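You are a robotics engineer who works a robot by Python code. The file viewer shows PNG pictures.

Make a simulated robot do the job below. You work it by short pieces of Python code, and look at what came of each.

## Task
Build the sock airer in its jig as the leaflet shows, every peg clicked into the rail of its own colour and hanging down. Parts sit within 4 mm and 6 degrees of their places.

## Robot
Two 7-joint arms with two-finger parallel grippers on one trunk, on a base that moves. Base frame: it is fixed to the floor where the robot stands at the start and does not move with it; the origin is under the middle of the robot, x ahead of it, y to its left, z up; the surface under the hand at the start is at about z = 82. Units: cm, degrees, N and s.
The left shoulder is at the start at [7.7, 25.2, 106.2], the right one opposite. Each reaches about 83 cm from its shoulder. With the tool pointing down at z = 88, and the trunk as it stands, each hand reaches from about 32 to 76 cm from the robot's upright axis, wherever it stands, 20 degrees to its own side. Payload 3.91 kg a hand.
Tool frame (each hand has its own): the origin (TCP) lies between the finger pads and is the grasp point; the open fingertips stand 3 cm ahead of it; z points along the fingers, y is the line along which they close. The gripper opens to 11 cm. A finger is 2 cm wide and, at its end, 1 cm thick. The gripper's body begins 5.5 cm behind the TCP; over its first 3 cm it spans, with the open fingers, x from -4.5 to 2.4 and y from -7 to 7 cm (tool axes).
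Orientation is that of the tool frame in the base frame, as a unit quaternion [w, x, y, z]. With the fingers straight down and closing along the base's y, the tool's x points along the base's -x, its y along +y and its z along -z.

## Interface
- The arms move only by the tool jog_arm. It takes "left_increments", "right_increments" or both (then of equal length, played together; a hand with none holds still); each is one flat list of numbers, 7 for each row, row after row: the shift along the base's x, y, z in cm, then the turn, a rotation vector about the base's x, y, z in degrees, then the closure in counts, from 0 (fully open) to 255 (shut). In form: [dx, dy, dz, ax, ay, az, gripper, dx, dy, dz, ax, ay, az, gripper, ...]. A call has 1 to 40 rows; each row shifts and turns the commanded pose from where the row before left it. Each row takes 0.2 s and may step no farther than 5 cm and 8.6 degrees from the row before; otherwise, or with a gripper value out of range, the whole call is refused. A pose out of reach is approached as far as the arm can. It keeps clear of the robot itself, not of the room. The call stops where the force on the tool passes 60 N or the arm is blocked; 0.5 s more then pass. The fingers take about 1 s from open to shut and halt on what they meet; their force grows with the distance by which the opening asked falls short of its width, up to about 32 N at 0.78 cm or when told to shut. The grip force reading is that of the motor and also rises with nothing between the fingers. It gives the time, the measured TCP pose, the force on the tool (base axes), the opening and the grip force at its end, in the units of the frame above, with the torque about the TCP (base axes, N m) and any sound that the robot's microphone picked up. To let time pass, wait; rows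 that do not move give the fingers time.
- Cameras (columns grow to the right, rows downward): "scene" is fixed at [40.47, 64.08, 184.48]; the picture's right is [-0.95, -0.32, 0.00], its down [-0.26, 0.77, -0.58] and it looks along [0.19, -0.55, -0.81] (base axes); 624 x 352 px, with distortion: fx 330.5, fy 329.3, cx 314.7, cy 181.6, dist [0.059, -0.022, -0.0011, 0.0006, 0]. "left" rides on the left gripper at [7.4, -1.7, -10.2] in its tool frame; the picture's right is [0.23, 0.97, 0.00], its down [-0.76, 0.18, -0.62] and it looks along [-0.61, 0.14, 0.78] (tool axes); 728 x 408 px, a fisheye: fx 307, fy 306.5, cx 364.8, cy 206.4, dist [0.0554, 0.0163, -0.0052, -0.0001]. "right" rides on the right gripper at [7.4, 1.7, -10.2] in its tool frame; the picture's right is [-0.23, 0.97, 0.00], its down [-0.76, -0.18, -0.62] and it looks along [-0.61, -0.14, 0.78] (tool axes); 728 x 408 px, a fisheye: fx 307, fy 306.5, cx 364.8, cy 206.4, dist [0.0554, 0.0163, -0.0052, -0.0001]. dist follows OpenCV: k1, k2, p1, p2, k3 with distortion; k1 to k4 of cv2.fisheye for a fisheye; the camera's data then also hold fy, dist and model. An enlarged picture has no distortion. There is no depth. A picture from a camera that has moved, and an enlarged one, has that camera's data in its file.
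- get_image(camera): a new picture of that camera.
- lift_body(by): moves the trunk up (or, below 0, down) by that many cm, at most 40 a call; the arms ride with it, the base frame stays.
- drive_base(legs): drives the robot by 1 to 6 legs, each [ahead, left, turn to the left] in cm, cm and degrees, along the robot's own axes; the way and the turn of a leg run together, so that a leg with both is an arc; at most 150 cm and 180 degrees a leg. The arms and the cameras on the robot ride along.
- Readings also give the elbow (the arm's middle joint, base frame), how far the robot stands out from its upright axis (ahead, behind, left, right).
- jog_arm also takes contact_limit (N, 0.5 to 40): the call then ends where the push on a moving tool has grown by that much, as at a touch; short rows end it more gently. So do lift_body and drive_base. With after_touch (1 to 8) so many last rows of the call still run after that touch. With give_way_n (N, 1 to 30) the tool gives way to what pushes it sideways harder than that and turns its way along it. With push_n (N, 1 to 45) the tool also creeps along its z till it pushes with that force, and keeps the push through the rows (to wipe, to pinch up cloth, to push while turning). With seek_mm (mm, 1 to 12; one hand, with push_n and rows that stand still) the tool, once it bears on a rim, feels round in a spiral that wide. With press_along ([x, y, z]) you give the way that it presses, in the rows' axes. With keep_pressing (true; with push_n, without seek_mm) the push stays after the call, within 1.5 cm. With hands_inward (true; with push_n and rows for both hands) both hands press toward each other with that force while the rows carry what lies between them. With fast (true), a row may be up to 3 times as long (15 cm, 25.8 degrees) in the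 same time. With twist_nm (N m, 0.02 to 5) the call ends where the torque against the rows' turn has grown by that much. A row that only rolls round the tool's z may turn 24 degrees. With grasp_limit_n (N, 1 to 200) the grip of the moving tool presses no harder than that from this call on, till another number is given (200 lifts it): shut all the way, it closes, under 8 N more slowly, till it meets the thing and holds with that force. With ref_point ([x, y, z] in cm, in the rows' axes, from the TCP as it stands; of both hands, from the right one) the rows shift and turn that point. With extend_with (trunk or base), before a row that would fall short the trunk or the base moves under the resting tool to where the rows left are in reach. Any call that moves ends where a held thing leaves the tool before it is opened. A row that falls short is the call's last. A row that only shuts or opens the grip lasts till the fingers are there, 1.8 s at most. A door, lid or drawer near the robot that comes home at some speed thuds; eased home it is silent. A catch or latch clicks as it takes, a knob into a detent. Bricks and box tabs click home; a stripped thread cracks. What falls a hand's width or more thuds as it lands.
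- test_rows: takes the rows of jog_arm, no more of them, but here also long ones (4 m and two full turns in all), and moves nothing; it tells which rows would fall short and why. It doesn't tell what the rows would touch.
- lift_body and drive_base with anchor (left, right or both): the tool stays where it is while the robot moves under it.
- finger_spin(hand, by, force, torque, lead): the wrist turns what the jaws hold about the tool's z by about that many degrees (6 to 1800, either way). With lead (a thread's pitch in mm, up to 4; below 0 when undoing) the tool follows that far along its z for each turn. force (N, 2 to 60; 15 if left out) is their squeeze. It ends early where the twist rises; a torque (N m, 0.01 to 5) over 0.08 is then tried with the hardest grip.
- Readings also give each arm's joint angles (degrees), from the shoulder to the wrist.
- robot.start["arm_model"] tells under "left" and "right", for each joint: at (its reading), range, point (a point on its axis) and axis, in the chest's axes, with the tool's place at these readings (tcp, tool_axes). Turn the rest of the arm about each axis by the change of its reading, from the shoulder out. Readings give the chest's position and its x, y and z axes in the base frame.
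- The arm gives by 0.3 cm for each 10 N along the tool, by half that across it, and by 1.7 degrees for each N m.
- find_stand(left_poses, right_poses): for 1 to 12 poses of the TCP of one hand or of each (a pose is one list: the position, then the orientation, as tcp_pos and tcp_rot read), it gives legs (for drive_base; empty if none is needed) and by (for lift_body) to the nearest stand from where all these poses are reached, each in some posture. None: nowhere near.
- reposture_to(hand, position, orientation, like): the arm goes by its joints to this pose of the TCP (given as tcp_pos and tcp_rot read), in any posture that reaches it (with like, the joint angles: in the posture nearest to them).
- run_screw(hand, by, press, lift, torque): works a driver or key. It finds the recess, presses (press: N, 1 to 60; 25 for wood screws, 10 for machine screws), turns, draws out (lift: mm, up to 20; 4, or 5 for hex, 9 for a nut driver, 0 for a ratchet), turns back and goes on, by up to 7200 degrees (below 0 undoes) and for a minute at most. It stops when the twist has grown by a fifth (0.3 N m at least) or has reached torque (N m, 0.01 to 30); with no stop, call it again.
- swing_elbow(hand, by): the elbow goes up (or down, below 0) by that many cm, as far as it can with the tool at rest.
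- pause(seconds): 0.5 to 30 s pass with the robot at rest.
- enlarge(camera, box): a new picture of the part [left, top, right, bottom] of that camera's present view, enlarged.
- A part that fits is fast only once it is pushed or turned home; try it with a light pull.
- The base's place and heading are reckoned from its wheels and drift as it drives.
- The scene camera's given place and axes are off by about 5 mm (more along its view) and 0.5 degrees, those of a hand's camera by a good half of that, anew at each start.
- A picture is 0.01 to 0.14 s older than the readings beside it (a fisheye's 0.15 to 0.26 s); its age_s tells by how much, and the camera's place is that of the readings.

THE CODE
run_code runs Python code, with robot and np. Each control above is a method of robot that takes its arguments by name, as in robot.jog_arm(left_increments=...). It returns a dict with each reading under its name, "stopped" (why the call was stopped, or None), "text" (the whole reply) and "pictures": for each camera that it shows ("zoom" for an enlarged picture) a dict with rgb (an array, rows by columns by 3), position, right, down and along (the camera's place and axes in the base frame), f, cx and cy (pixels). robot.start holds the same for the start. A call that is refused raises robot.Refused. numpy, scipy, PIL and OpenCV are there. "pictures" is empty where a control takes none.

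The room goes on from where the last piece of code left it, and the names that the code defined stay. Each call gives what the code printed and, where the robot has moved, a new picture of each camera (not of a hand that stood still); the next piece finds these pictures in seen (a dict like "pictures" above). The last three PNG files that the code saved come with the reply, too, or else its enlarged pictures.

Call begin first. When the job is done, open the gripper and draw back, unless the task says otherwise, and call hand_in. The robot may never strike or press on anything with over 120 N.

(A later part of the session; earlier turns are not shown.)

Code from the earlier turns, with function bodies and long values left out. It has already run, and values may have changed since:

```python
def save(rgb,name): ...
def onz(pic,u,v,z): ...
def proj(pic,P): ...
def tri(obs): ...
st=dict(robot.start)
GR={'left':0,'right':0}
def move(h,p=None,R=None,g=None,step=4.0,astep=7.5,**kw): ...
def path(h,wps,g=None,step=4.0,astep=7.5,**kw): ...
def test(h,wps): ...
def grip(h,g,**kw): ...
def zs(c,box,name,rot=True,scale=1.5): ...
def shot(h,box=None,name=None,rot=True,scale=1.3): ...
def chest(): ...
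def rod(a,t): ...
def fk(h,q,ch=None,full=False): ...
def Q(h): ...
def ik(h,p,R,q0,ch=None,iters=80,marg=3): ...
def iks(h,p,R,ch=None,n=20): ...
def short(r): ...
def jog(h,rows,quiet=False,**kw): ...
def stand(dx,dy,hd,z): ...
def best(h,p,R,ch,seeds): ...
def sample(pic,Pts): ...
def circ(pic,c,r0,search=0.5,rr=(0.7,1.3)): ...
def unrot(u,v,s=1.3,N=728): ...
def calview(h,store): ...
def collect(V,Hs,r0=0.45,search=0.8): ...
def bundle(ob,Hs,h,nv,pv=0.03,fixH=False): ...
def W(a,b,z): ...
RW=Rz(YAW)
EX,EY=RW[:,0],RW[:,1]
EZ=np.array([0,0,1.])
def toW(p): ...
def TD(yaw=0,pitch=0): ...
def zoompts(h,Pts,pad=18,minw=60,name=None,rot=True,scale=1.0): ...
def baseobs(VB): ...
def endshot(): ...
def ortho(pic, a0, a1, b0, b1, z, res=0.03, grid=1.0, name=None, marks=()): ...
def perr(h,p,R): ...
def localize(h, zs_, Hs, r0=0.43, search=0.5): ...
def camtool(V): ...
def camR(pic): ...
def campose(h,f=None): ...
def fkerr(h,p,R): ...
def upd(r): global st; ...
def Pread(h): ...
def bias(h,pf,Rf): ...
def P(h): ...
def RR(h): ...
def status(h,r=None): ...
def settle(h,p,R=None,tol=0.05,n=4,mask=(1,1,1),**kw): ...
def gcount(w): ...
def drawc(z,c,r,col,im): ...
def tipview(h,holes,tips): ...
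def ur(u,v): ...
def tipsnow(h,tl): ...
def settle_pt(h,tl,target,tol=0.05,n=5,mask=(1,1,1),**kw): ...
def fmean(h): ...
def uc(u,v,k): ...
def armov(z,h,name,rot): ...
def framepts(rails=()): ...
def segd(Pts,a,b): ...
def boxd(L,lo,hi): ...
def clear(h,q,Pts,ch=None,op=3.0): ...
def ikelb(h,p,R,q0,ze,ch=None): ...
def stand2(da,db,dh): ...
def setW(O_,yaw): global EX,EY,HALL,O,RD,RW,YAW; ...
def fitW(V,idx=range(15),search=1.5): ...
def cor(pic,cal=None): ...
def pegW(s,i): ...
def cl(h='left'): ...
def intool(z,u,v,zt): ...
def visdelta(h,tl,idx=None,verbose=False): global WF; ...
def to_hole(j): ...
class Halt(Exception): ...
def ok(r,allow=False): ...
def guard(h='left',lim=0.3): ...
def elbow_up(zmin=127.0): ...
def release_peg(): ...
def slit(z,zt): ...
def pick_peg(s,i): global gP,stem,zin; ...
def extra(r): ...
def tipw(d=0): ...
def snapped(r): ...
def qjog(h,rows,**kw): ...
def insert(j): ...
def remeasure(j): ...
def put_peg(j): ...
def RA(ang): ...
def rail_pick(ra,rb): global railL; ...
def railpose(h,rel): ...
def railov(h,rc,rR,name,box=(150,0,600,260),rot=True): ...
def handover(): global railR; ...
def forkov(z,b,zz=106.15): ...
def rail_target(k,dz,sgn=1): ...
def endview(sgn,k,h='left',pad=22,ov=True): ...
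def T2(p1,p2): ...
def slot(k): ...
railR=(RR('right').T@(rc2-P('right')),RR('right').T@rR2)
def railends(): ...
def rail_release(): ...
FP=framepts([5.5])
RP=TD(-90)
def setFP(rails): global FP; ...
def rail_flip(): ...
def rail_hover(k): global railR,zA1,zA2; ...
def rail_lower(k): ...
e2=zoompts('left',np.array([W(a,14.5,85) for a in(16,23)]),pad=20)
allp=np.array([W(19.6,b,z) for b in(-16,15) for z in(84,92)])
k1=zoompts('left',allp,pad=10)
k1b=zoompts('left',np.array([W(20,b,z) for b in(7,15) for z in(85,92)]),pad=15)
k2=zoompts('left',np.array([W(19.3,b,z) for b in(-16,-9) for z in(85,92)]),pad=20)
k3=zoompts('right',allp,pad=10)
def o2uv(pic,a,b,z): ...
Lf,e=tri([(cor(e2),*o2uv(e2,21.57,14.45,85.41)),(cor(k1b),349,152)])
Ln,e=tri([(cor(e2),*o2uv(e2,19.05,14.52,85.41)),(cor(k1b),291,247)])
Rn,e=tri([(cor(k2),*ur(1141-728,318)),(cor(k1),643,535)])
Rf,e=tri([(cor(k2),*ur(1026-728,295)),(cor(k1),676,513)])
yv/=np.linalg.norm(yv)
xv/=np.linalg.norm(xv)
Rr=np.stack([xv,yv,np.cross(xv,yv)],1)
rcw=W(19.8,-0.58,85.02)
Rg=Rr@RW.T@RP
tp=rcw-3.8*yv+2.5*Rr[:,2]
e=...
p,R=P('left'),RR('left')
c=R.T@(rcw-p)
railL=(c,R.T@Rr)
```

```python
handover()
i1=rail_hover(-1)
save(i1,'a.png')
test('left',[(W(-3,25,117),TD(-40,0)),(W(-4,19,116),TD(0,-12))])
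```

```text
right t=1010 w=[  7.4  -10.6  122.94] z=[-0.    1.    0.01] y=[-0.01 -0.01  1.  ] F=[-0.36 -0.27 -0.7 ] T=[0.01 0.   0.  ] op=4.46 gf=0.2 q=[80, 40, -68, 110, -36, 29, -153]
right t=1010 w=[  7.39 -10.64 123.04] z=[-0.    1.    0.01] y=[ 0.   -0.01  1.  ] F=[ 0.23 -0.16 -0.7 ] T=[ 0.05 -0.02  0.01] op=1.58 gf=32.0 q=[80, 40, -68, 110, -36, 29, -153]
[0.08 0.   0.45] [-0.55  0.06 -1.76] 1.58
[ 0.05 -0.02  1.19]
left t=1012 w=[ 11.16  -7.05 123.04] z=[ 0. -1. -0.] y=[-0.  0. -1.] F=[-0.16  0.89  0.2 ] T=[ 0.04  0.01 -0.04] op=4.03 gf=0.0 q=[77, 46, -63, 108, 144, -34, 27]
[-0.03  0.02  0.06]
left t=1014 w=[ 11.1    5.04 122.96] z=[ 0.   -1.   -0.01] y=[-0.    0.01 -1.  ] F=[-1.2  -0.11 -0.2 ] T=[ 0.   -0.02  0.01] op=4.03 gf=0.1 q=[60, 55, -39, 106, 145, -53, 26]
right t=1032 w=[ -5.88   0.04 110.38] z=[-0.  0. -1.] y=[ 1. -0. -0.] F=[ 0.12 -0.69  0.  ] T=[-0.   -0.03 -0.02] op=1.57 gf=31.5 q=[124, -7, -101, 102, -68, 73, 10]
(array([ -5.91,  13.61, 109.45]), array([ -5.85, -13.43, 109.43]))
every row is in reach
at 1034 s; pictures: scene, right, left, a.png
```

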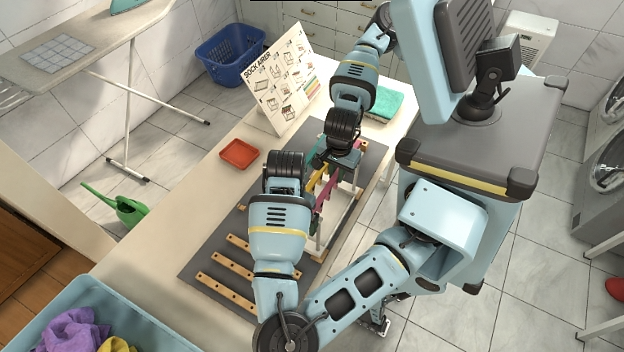

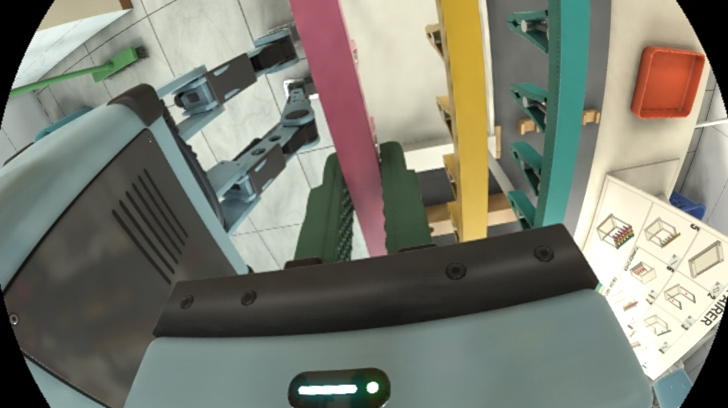

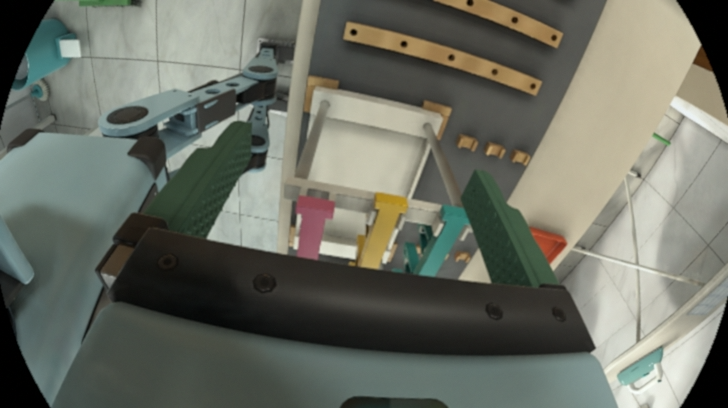

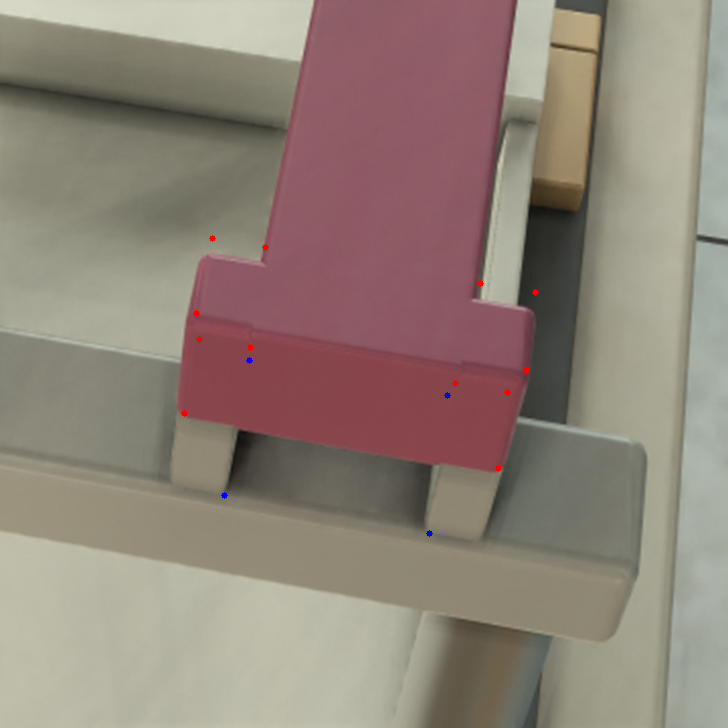

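```python
ok(path('left',[(W(-3,25,117),TD(-40,0)),(W(-4,19,116),TD(0,-12))],quiet=True)); i2,zA2=endview(1,-1); save(i2,'a.png'); print(railends())
```

```text
(array([ -5.84,  13.48, 109.47]), array([ -5.82, -13.56, 109.47]))
at 1038 s; pictures: scene, left, a.png
```

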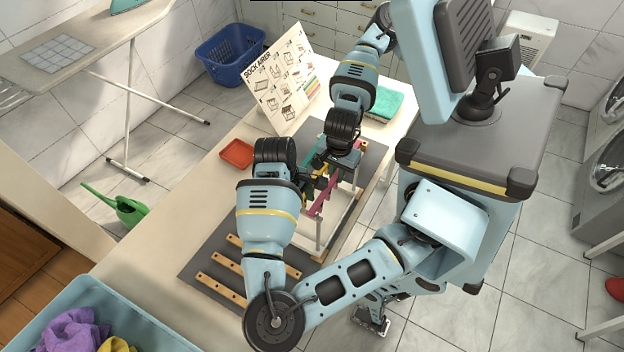

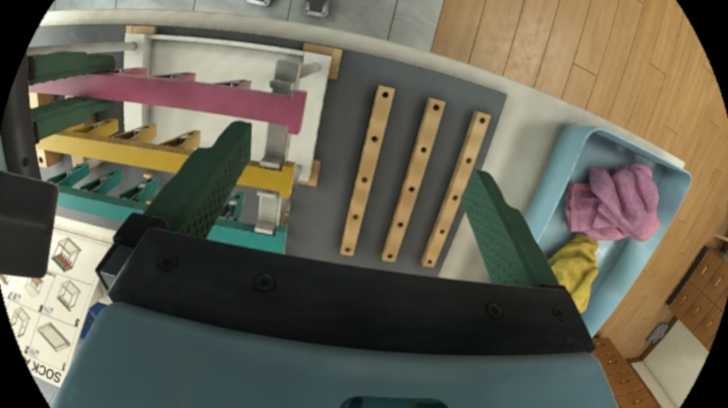

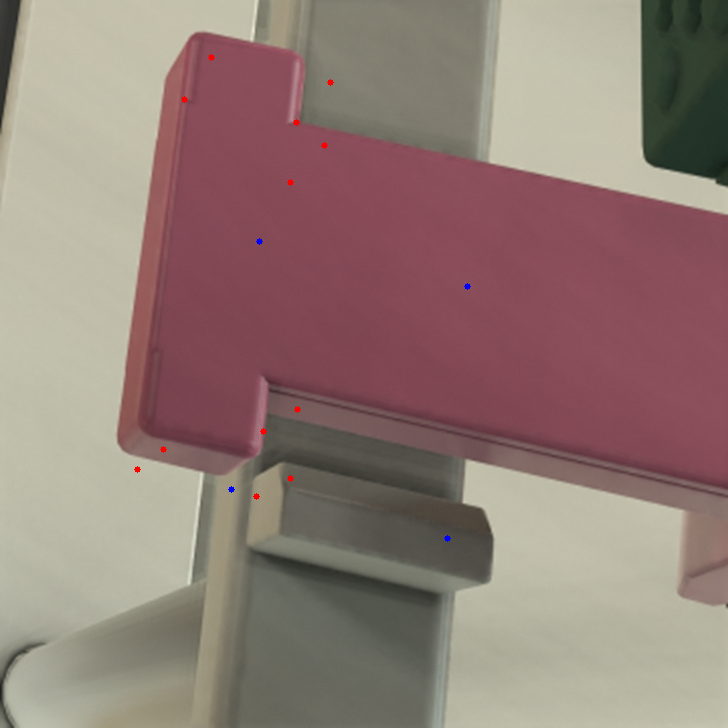

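```python
rc,rR=railpose('right',railR); railR=(RR('right').T@(rc+0.22*EY+0.07*EX-P('right')),railR[1])
rail_lower(-1)
i2,zA2=endview(1,-1,ov=False); save(i2,'a.png')
```

```text
(array([ -5.88,  13.59, 108.97]), array([ -5.85, -13.45, 108.96]))
   STOP: stopped in row 18 (right hand): the force on the tool changed by as much as
   >> heard: pop
(array([ -5.93,  13.56, 107.08]), array([ -5.77, -13.48, 107.05])) [0.63 0.14 0.35] [ 0.03 -0.02  0.12]
   STOP: stopped in row 7 (right hand): the force on the tool changed by as much as 
(array([ -5.88,  13.51, 107.1 ]), array([ -5.74, -13.53, 107.04])) [ 0.24 -0.45 -0.09]
at 1046 s; pictures: scene, right, a.png
```

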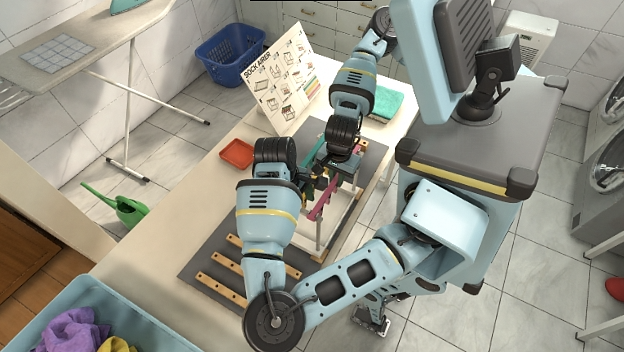

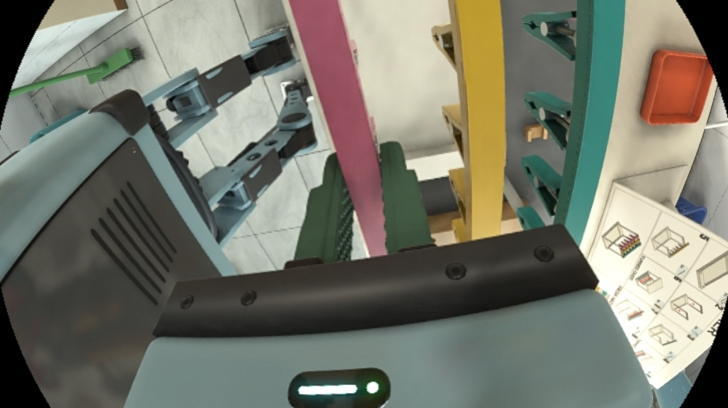

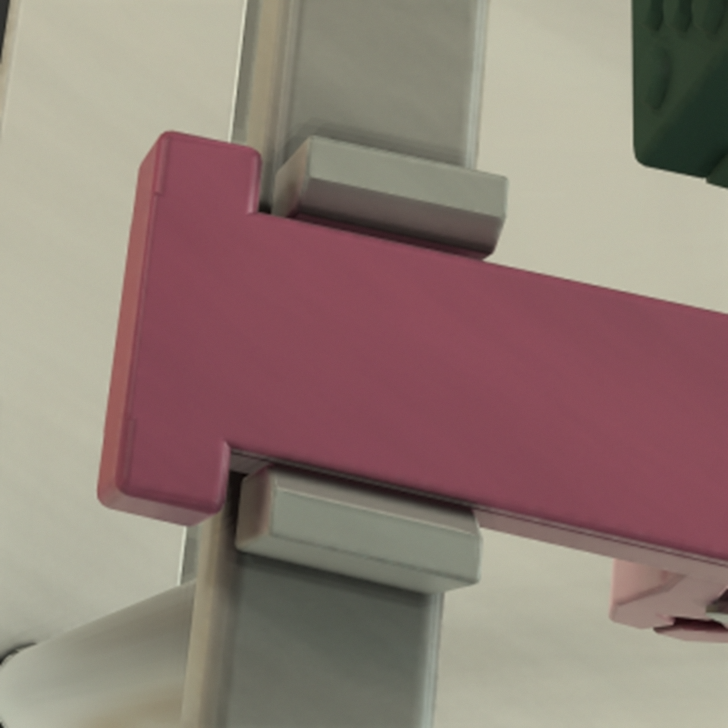

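```python
z=shot('left',[20,10,340,250],'a.png',scale=1.3)
zs('scene',[260,130,380,270],'b.png',rot=False,scale=1.6)
z=shot('right',[270,0,640,240],'c.png',scale=1.3)
```

```text
at 1046 s; pictures: a.png, b.png, c.png
```

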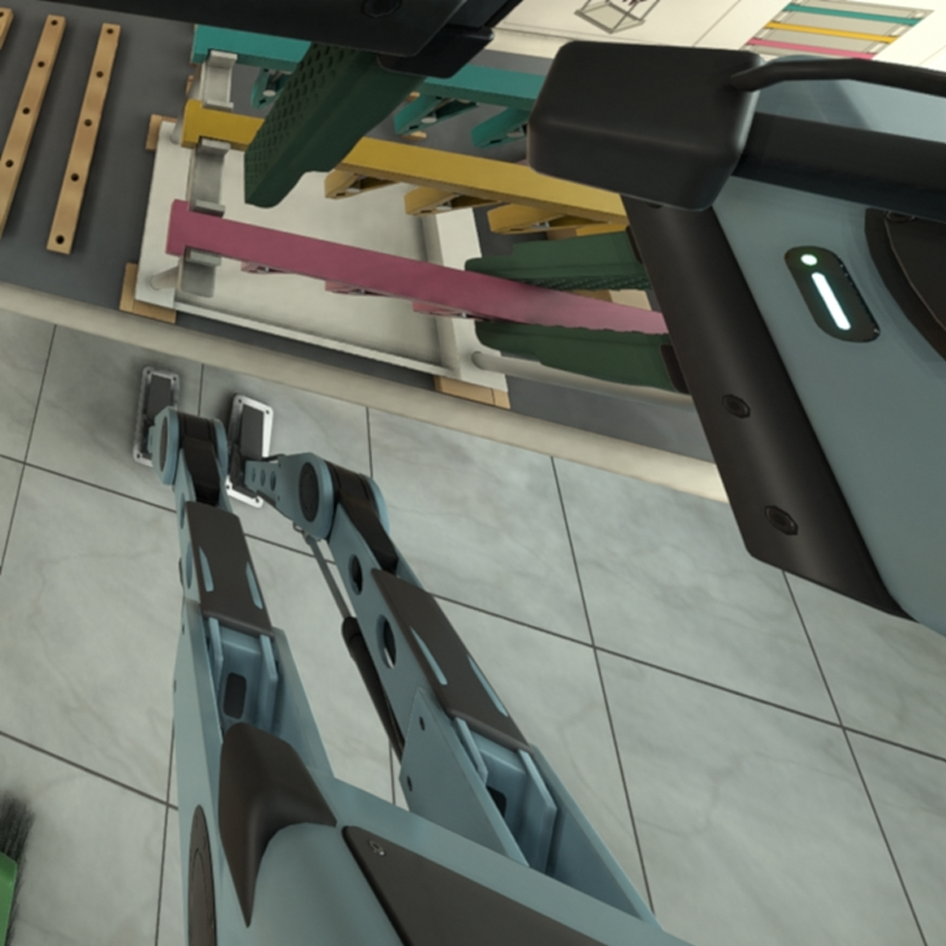

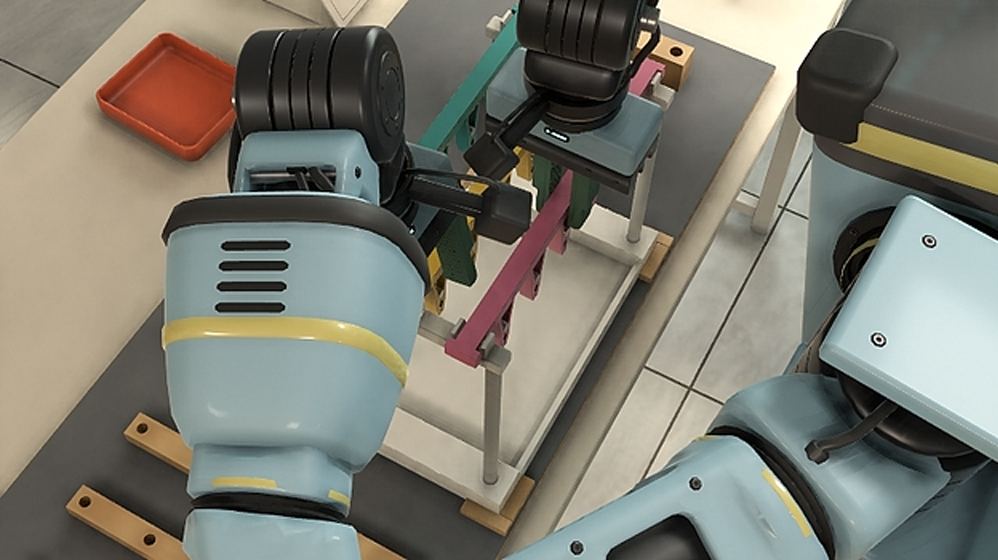

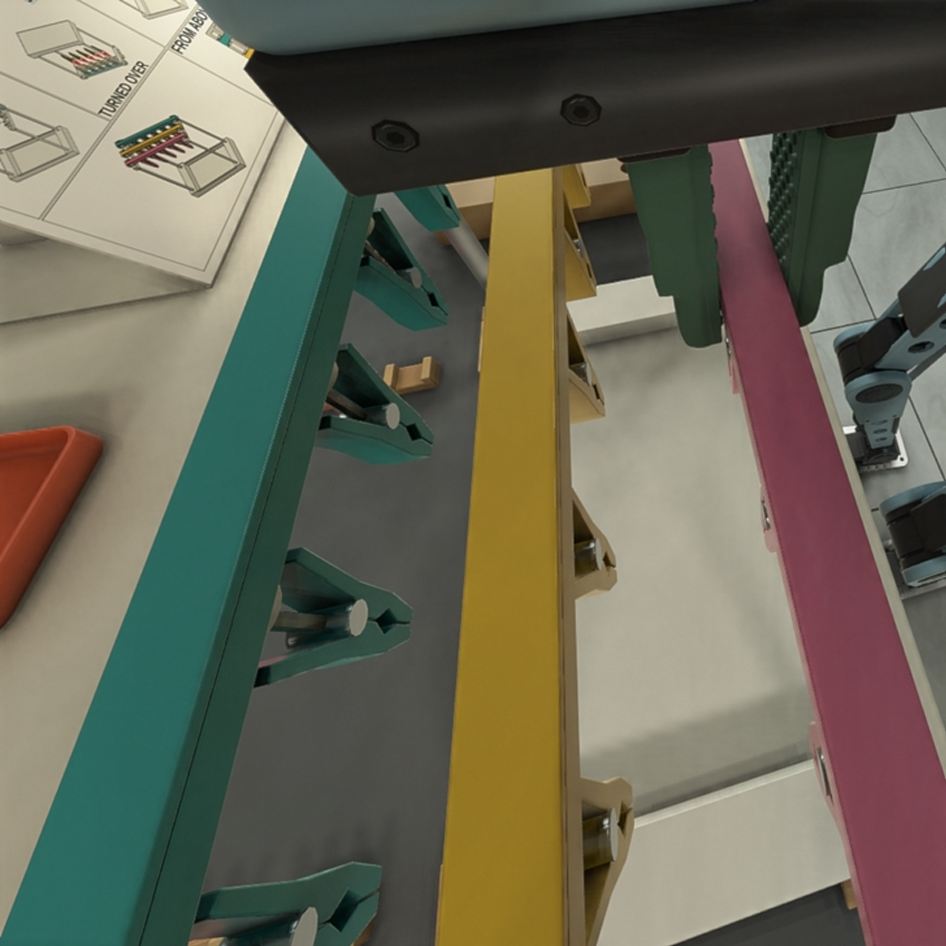

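```python
rail_release(); setFP([5.5,0,-5.5])
ok(path('left',[(W(4,26,118),TD(-45,0)),(W(18,20,116),TD(-120,0)),(W(20,4,112),TD(-170,0))],quiet=True)); print(cl()); upd(robot.pause(seconds=0.5))
v1=shot('left',[150,20,600,260],'a.png',rot=True,scale=1.3)
zs('scene',[260,130,380,270],'b.png',rot=False,scale=1.6)
```

```text
right t=1046 w=[ -5.85  -0.32 107.98] z=[-0.  0. -1.] y=[ 1. -0. -0.] F=[-0.12 -1.04 -0.5 ] T=[ 0.03 -0.   -0.01] op=3.44 gf=0.1 q=[122, -7, -103, 103, -71, 70, 12]
(array([  0.05,  27.12, 125.57]), (10.2, 'fing', 14.0))
at 1057 s; pictures: scene, right, left, a.png, b.png
```

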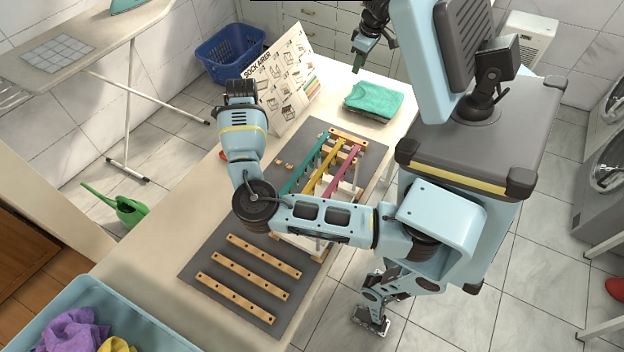

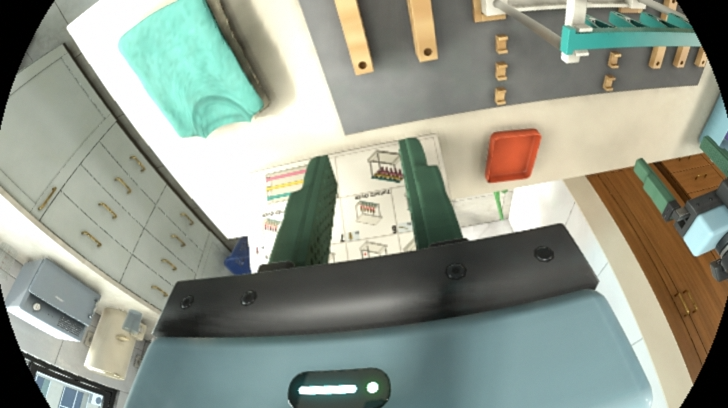

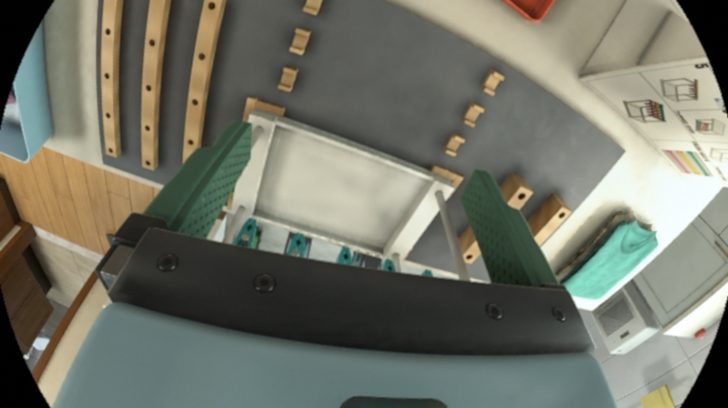

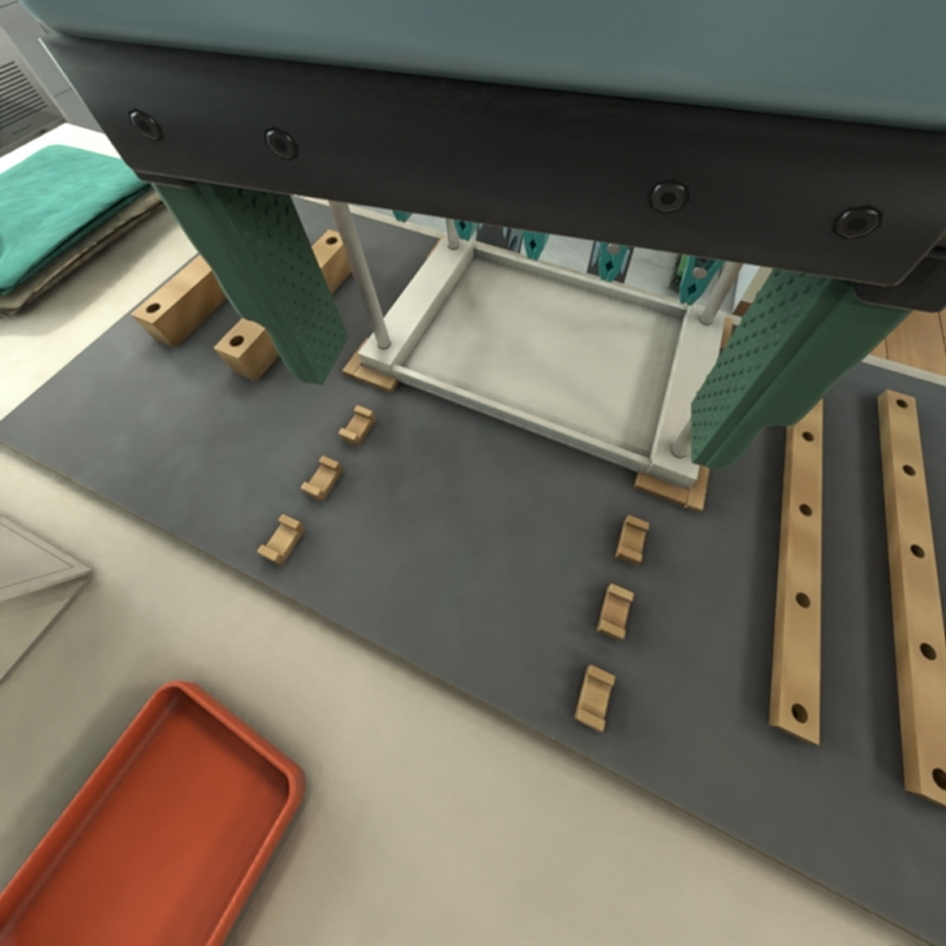

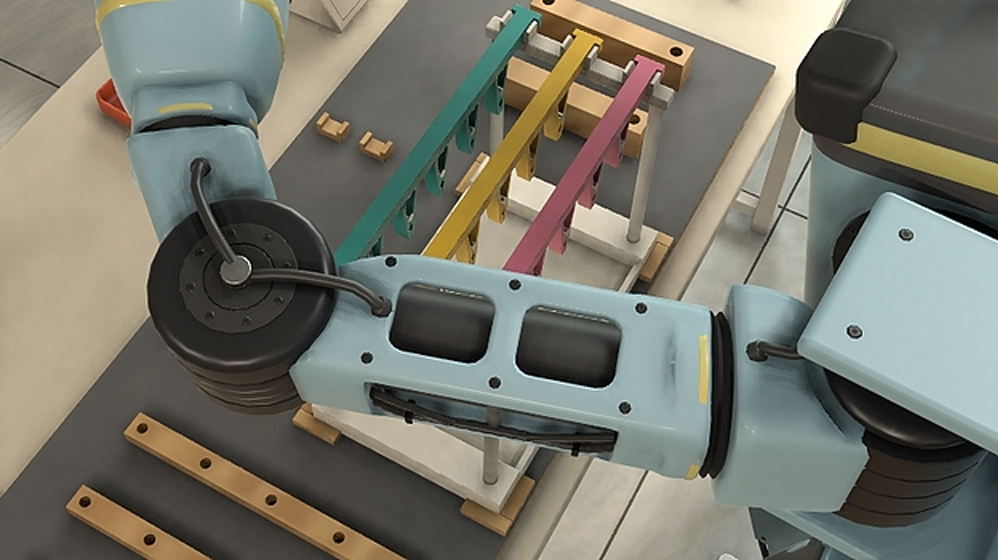

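```python
ok(path('left',[(W(14,14,116),TD(-70,0)),(W(2.4,13.55,114),TD(0,0))],g=gcount(3.6),quiet=True)); settle('left',W(2.4,13.55,112.5),TD(0),tol=0.08); upd(robot.pause(seconds=0.5))
fA=zoompts('left',np.array([W(a,13.5,106.7) for a in(-5,9)]),pad=30)
fB=zoompts('left',np.array([W(7,13.5,86)]),pad=25)
im=ortho(fA,-5,9,10,17,106.7,0.02,marks=[(2.37,13.55)]); save(im,'a.png'); status('left')
```

```text
left t=1064 w=[  2.38  13.54 112.52] z=[-0. -0. -1.] y=[ 0.  1. -0.] F=[-0.3   0.56 -0.2 ] T=[-0.02 -0.01  0.  ] op=3.54 gf=0.0 q=[104, 58, -81, 126, 99, -98, 70]
at 1064 s; pictures: scene, left, a.png
```

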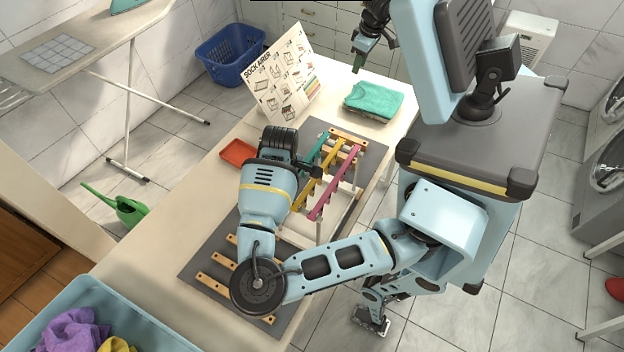

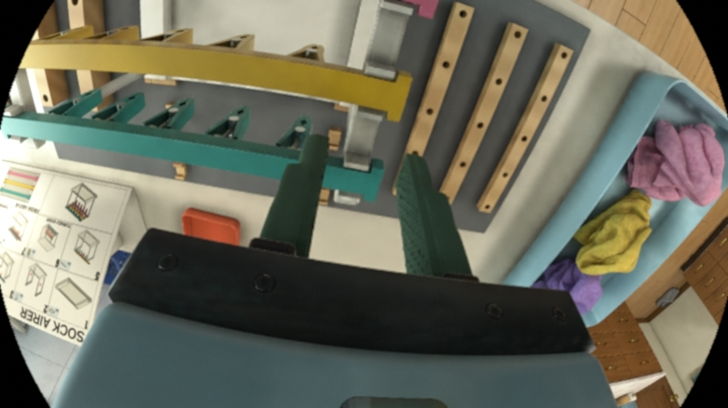

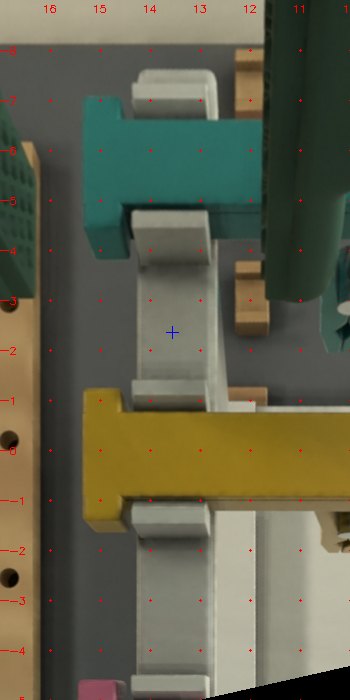

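```python
def pulltest(h,tp,R):
    ok(move(h,tp+[0,0,3.5],R,step=1,contact_limit=3,quiet=True)); settle(h,tp+[0,0,3.5],R,tol=0.06)
    ok(move(h,tp,R,step=0.8,contact_limit=3,quiet=True)); settle(h,tp,R,tol=0.06,n=3)
    r=grip(h,255,grasp_limit_n=6); F=fmean(h); print('soft grip',F,st[h+'_opening'])
    for i in range(3):
        if abs(F[1])<1.0: break
        jog(h,[list(np.clip(F[1]*0.025,-0.1,0.1)*EY)+[0,0,0,255]],quiet=True); F=fmean(h); print(' trim',F)
    r=jog(h,[[0,0,0,0,0,0,255]]*3,grasp_limit_n=15,quiet=True); F0=fmean(h); z0=P(h)[2]; print('grip',F0,st[h+'_grip_force'])
    for i in range(6):
        r=jog(h,[[0,0,0.1,0,0,0,255]],quiet=True); F=fmean(h); print(' up',round(0.1*(i+1),1),round(P(h)[2]-z0,2),F)
        if F[2]<-5: break
    return i+1
n=pulltest('left',W(2.35,13.49,108.1),TD(0))
```

```text
left t=1070 w=[  2.38  13.5  108.15] z=[ 0.  0. -1.] y=[-0.  1.  0.] F=[ 0.59 -1.01 -0.9 ] T=[-0.01  0.02  0.  ] op=1.59 gf=4.6 q=[99, 59, -84, 127, 92, -94, 71]
soft grip [ 0.08 -0.57  0.29] 1.6
grip [ 1.96 -3.35  0.2 ] 15.1
   >> heard: pop
 up 0.1 0.1 [-0.25 -0.15 -1.88]
 up 0.2 0.22 [ 0.03  0.02 -1.72]
 up 0.3 0.31 [-0.66 -0.09 -3.  ]
 up 0.4 0.42 [-0.5  -0.05 -2.44]
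 up 0.5 0.52 [-0.3  -0.23 -2.16]
 up 0.6 0.53 [ 0.02 -0.17 -2.09]
at 1077 s; pictures: scene, left
```

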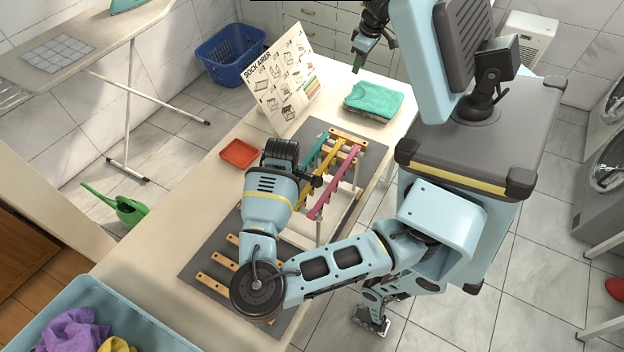

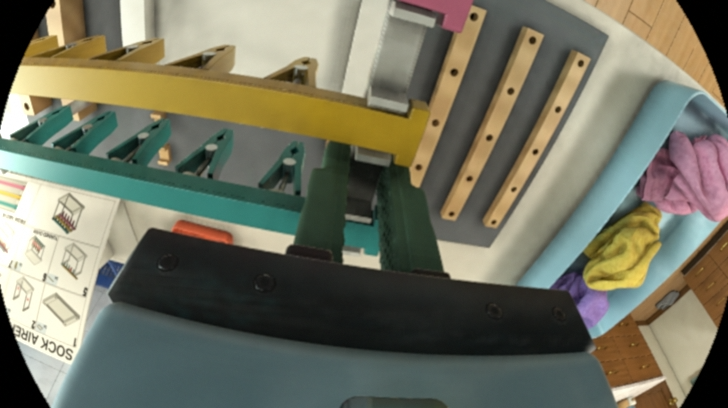

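```python
jog('left',[list(-0.06*EY+0.03*EX)+[0,0,0,255]]+[[0,0,0,0,0,0,255]]*2,grasp_limit_n=9); 
r=jog('left',[[0,0,-0.1,0,0,0,255]]*14,contact_limit=7); print(fmean('left'))
```

```text
left t=1078 w=[  2.49  13.52 108.68] z=[ 0.  0. -1.] y=[-0.  1.  0.] F=[-0.02  0.1  -2.3 ] T=[0.06 0.06 0.01] op=1.59 gf=9.8 q=[102, 59, -85, 127, 94, -94, 71]
left t=1081 w=[  2.46  13.52 108.19] z=[ 0.    0.01 -1.  ] y=[-0.    1.    0.01] F=[-1.39  3.82  0.7 ] T=[0.06 0.03 0.  ] op=1.59 gf=10.6 q=[101, 59, -85, 127, 93, -94, 71]
   STOP: stopped in row 10 (left hand): the force on the tool changed by as much as 
   >> heard: snap
[-1.96  2.57  0.4 ]
at 1081 s; pictures: scene, left
```

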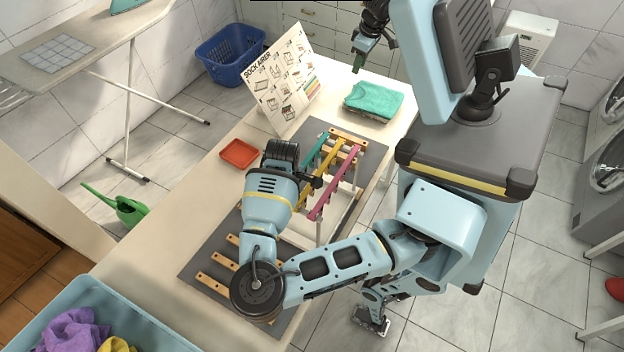

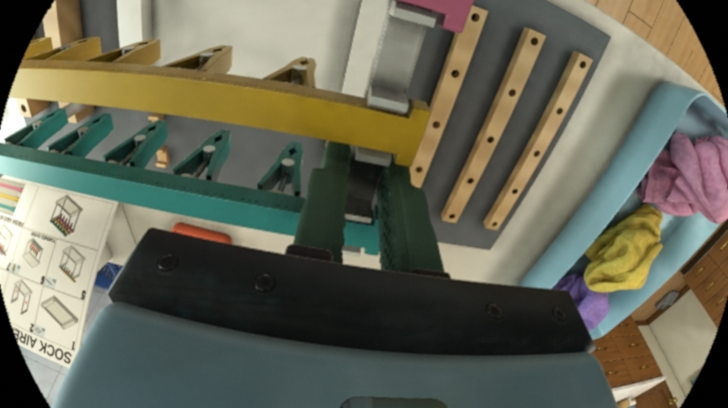

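```python
r=grip('left',gcount(3.6))
ok(jog('left',[[0,0,1,0,0,0,GR['left']]]*5+[[0,0,3,0,0,0,GR['left']]],quiet=True))
ok(move('left',W(8,30,120),TD(-45,0),quiet=True))
ok(path('right',[(W(2.4,-20,118),TD(0,0)),(W(2.4,-13.5,114),TD(0,0))],g=gcount(3.6),quiet=True)); settle('right',W(2.42,-13.5,112.5),TD(0),tol=0.08); upd(robot.pause(seconds=0.5))
fB=zoompts('right',np.array([W(a,-13.5,106.7) for a in(-5,9)]),pad=30)
im=ortho(fB,-5,9,-17,-10,106.7,0.02,marks=[(2.42,-13.5)]); save(im,'a.png'); status('right')
```

```text
left t=1082 w=[  2.67  13.39 108.18] z=[ 0.  0. -1.] y=[-0.  1.  0.] F=[-0.67 -0.22  0.5 ] T=[0.01 0.02 0.03] op=3.58 gf=0.0 q=[101, 59, -85, 127, 93, -94, 71]
right t=1088 w=[  2.45 -13.5  112.45] z=[ 0.  0. -1.] y=[-0.  1.  0.] F=[-0.6  -0.62  0.2 ] T=[-0.01  0.03  0.03] op=3.58 gf=0.0 q=[113, 18, -91, 108, -78, 89, -93]
at 1089 s; pictures: scene, right, left, a.png
```

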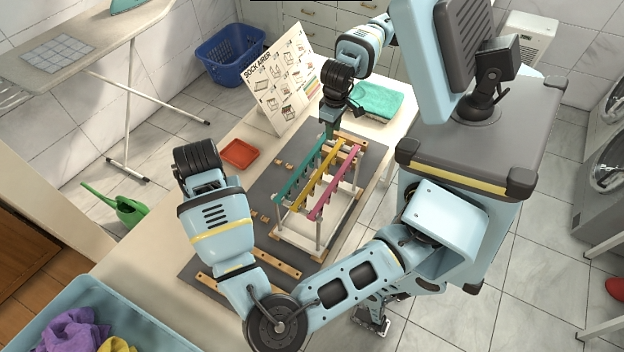

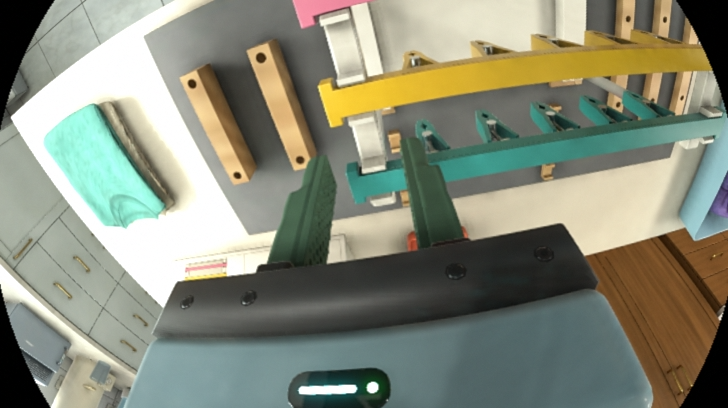

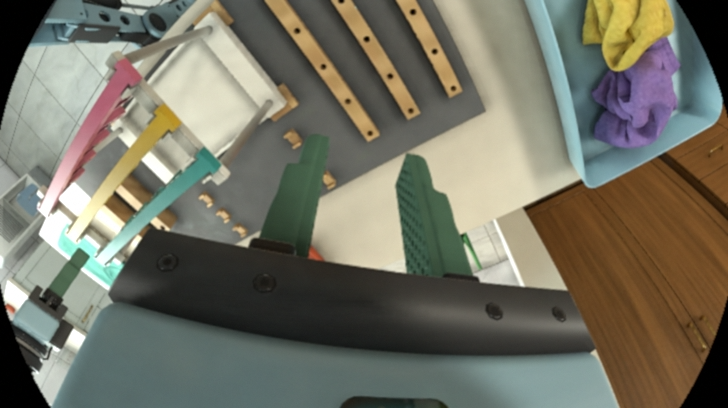

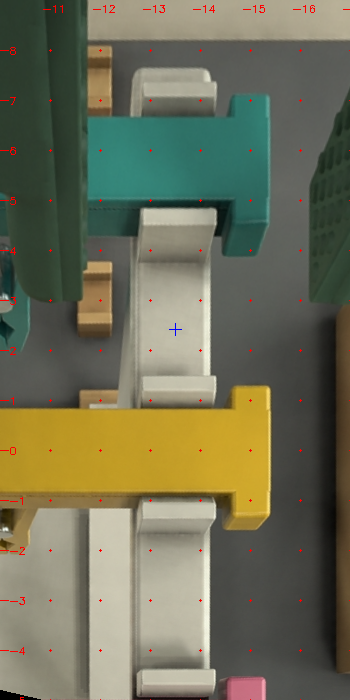

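```python
h='right'; tp=W(2.42,-13.48,108.1); R=TD(0)
ok(move(h,tp+[0,0,3.5],R,step=1,contact_limit=3,quiet=True)); settle(h,tp+[0,0,3.5],R,tol=0.06)
ok(move(h,tp,R,step=0.8,contact_limit=3,quiet=True)); settle(h,tp,R,tol=0.06,n=3)
r=grip(h,255,grasp_limit_n=7); F=fmean(h); print('soft grip',F,st[h+'_opening'],st[h+'_grip_force']); z0=P(h)[2]
zb0=zoompts('right',np.array([W(2.4,-13.5,106.7)]),pad=60)
for i in range(6):
    r=jog(h,[[0,0,0.1,0,0,0,255]],quiet=True); F=fmean(h); print(' up',round(0.1*(i+1),1),round(P(h)[2]-z0,2),F)
    if F[2]<-4.5 or np.hypot(F[0],F[1])>3: break
zb1=zoompts('right',np.array([W(2.4,-13.5,106.7)]),pad=60)
save(np.hstack([zb0['rgb'][::-2,::-2],zb1['rgb'][::-2,::-2]]),'a.png')
```

```text
right t=1094 w=[  2.37 -13.45 107.97] z=[-0.01 -0.   -1.  ] y=[ 0.  1. -0.] F=[-0.29 -0.66  0.  ] T=[-0.03 -0.02  0.  ] op=1.54 gf=9.3 q=[109, 18, -95, 109, -83, 86, -92]
soft grip [ 0.14 -0.29 -0.15] 1.54 9.5
   >> heard: snap
 up 0.1 0.03 [ 0.85  3.37 -0.31]
at 1096 s; pictures: scene, right, a.png
```

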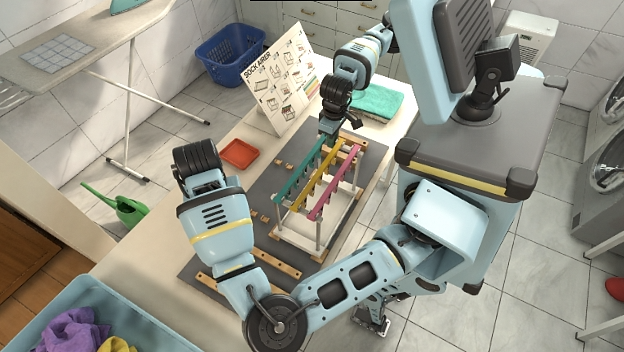

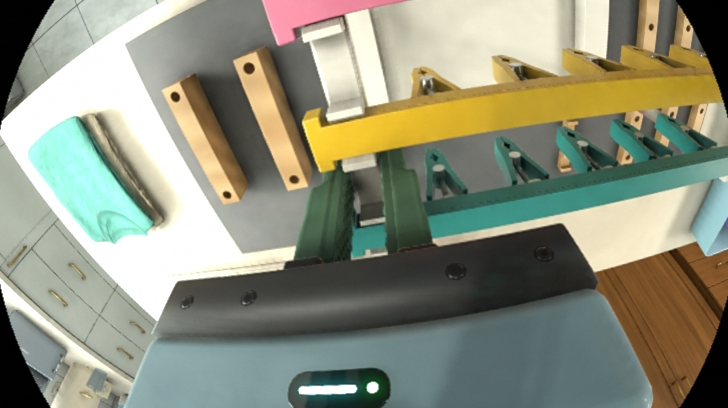

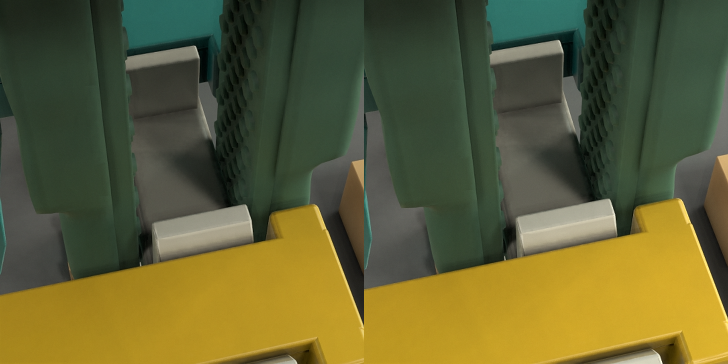

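```python
r=grip('right',gcount(3.6)); r=upd(robot.pause(seconds=1.0)); extra(r)
ok(jog('right',[[0,0,1,0,0,0,GR['right']]]*5,contact_limit=3,quiet=True)); settle('right',W(2.42,-13.5,113),TD(0),tol=0.15,n=2)
ok(move('right',W(-1,-13.5,117),TD(0),quiet=True)); upd(robot.pause(seconds=0.5))
fB=zoompts('right',np.array([W(a,-13.5,107) for a in(-8,9)]),pad=25)
ok(move('right',W(2,-30,118),TD(60,15),quiet=True)); upd(robot.pause(seconds=0.5))
vB=zoompts('right',np.array([W(a,-14,z) for a in(-9,9) for z in (100,109)]),pad=10)
ok(path('left',[(W(4,22,118),TD(-20,0)),(W(-1,13.5,117),TD(0))],quiet=True)); upd(robot.pause(seconds=0.5))
fA=zoompts('left',np.array([W(a,13.5,107) for a in(-8,9)]),pad=25)
save(np.hstack([ortho(fA,-9,9,9,17,107.9,0.02),ortho(fB,-9,9,-17,-9,107.9,0.02)]),'a.png'); save(vB['rgb'][::-1,::-1],'b.png')
```

```text
right t=1097 w=[  2.24 -13.54 108.06] z=[-0.01  0.   -1.  ] y=[-0.  1.  0.] F=[ 0.58 -0.4   0.  ] T=[-0.04 -0.02 -0.01] op=3.56 gf=0.1 q=[109, 18, -94, 109, -83, 86, -92]
at 1107 s; pictures: scene, right, left, a.png, b.png
```

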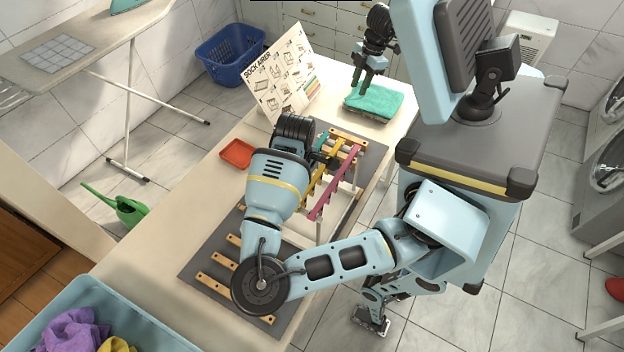

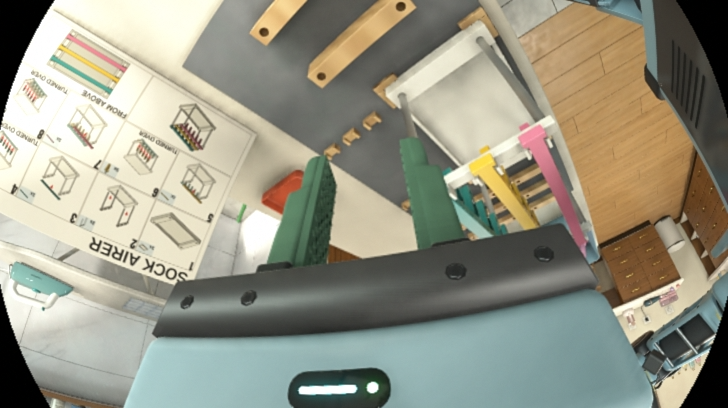

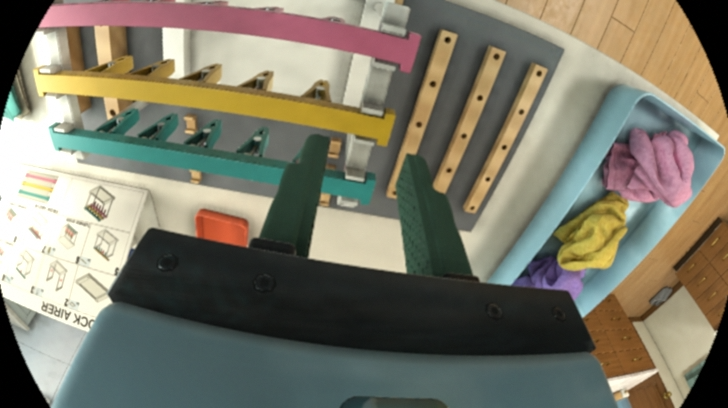

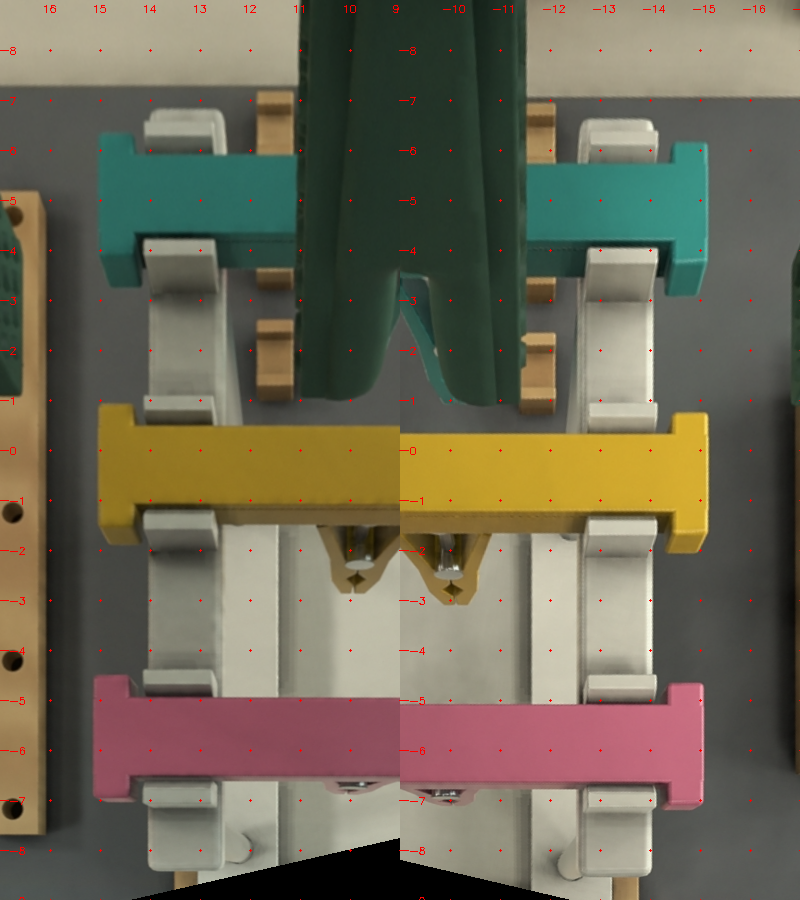

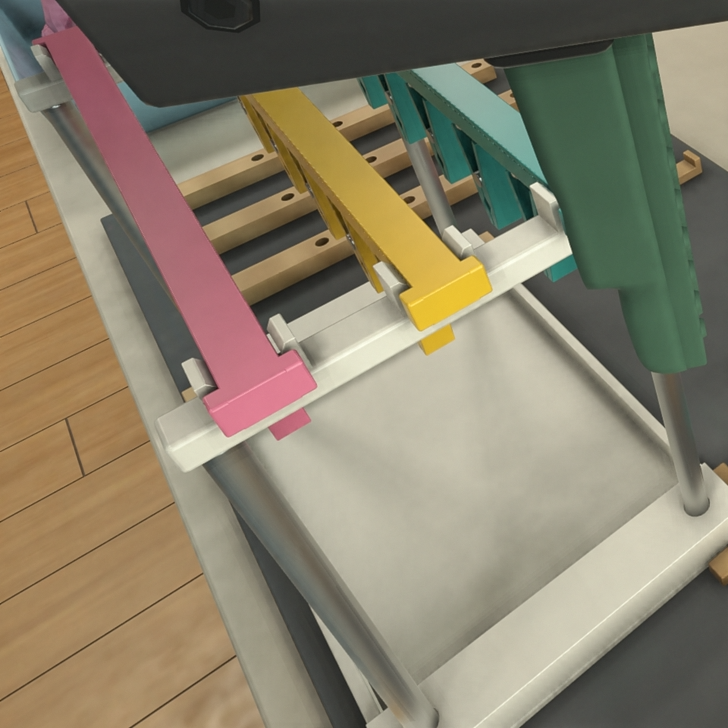

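```python
ok(path('right',[(W(0,-40,122),TD(0,10))],g=0,quiet=True))
wl=[(W(12,22,118),TD(-70,0)),(W(22,16,110),TD(-135,10)),(W(21,14,106),TD(-140,28))]
rt=test('left',wl)
r=path('left',wl,g=0); print(cl()); upd(robot.pause(seconds=0.5))
v1=zoompts('left',np.array([W(a,b,z) for a in(-7,7) for b in(-15,15) for z in (98,108)]),pad=5,name='a.png',scale=1.4)
ok(path('left',[(W(22,24,112),TD(-100,0)),(W(8,42,120),TD(-30,0))],quiet=True))
zs('scene',[262,120,382,270],'b.png',rot=False,scale=1.8)
```

```text
every row is in reach
left t=1114 w=[ 21.03  14.41 106.05] z=[-0.36 -0.3  -0.88] y=[ 0.64 -0.77 -0.  ] F=[ 0.57  0.2  -0.5 ] T=[ 0.    0.04 -0.03] op=11.0 gf=0.1 q=[92, 33, -75, 55, 104, -106, -112]
(array([ -1.28,  29.43, 120.94]), (7.9, 'fing', 12.2))
at 1119 s; pictures: scene, right, left, a.png, b.png
```

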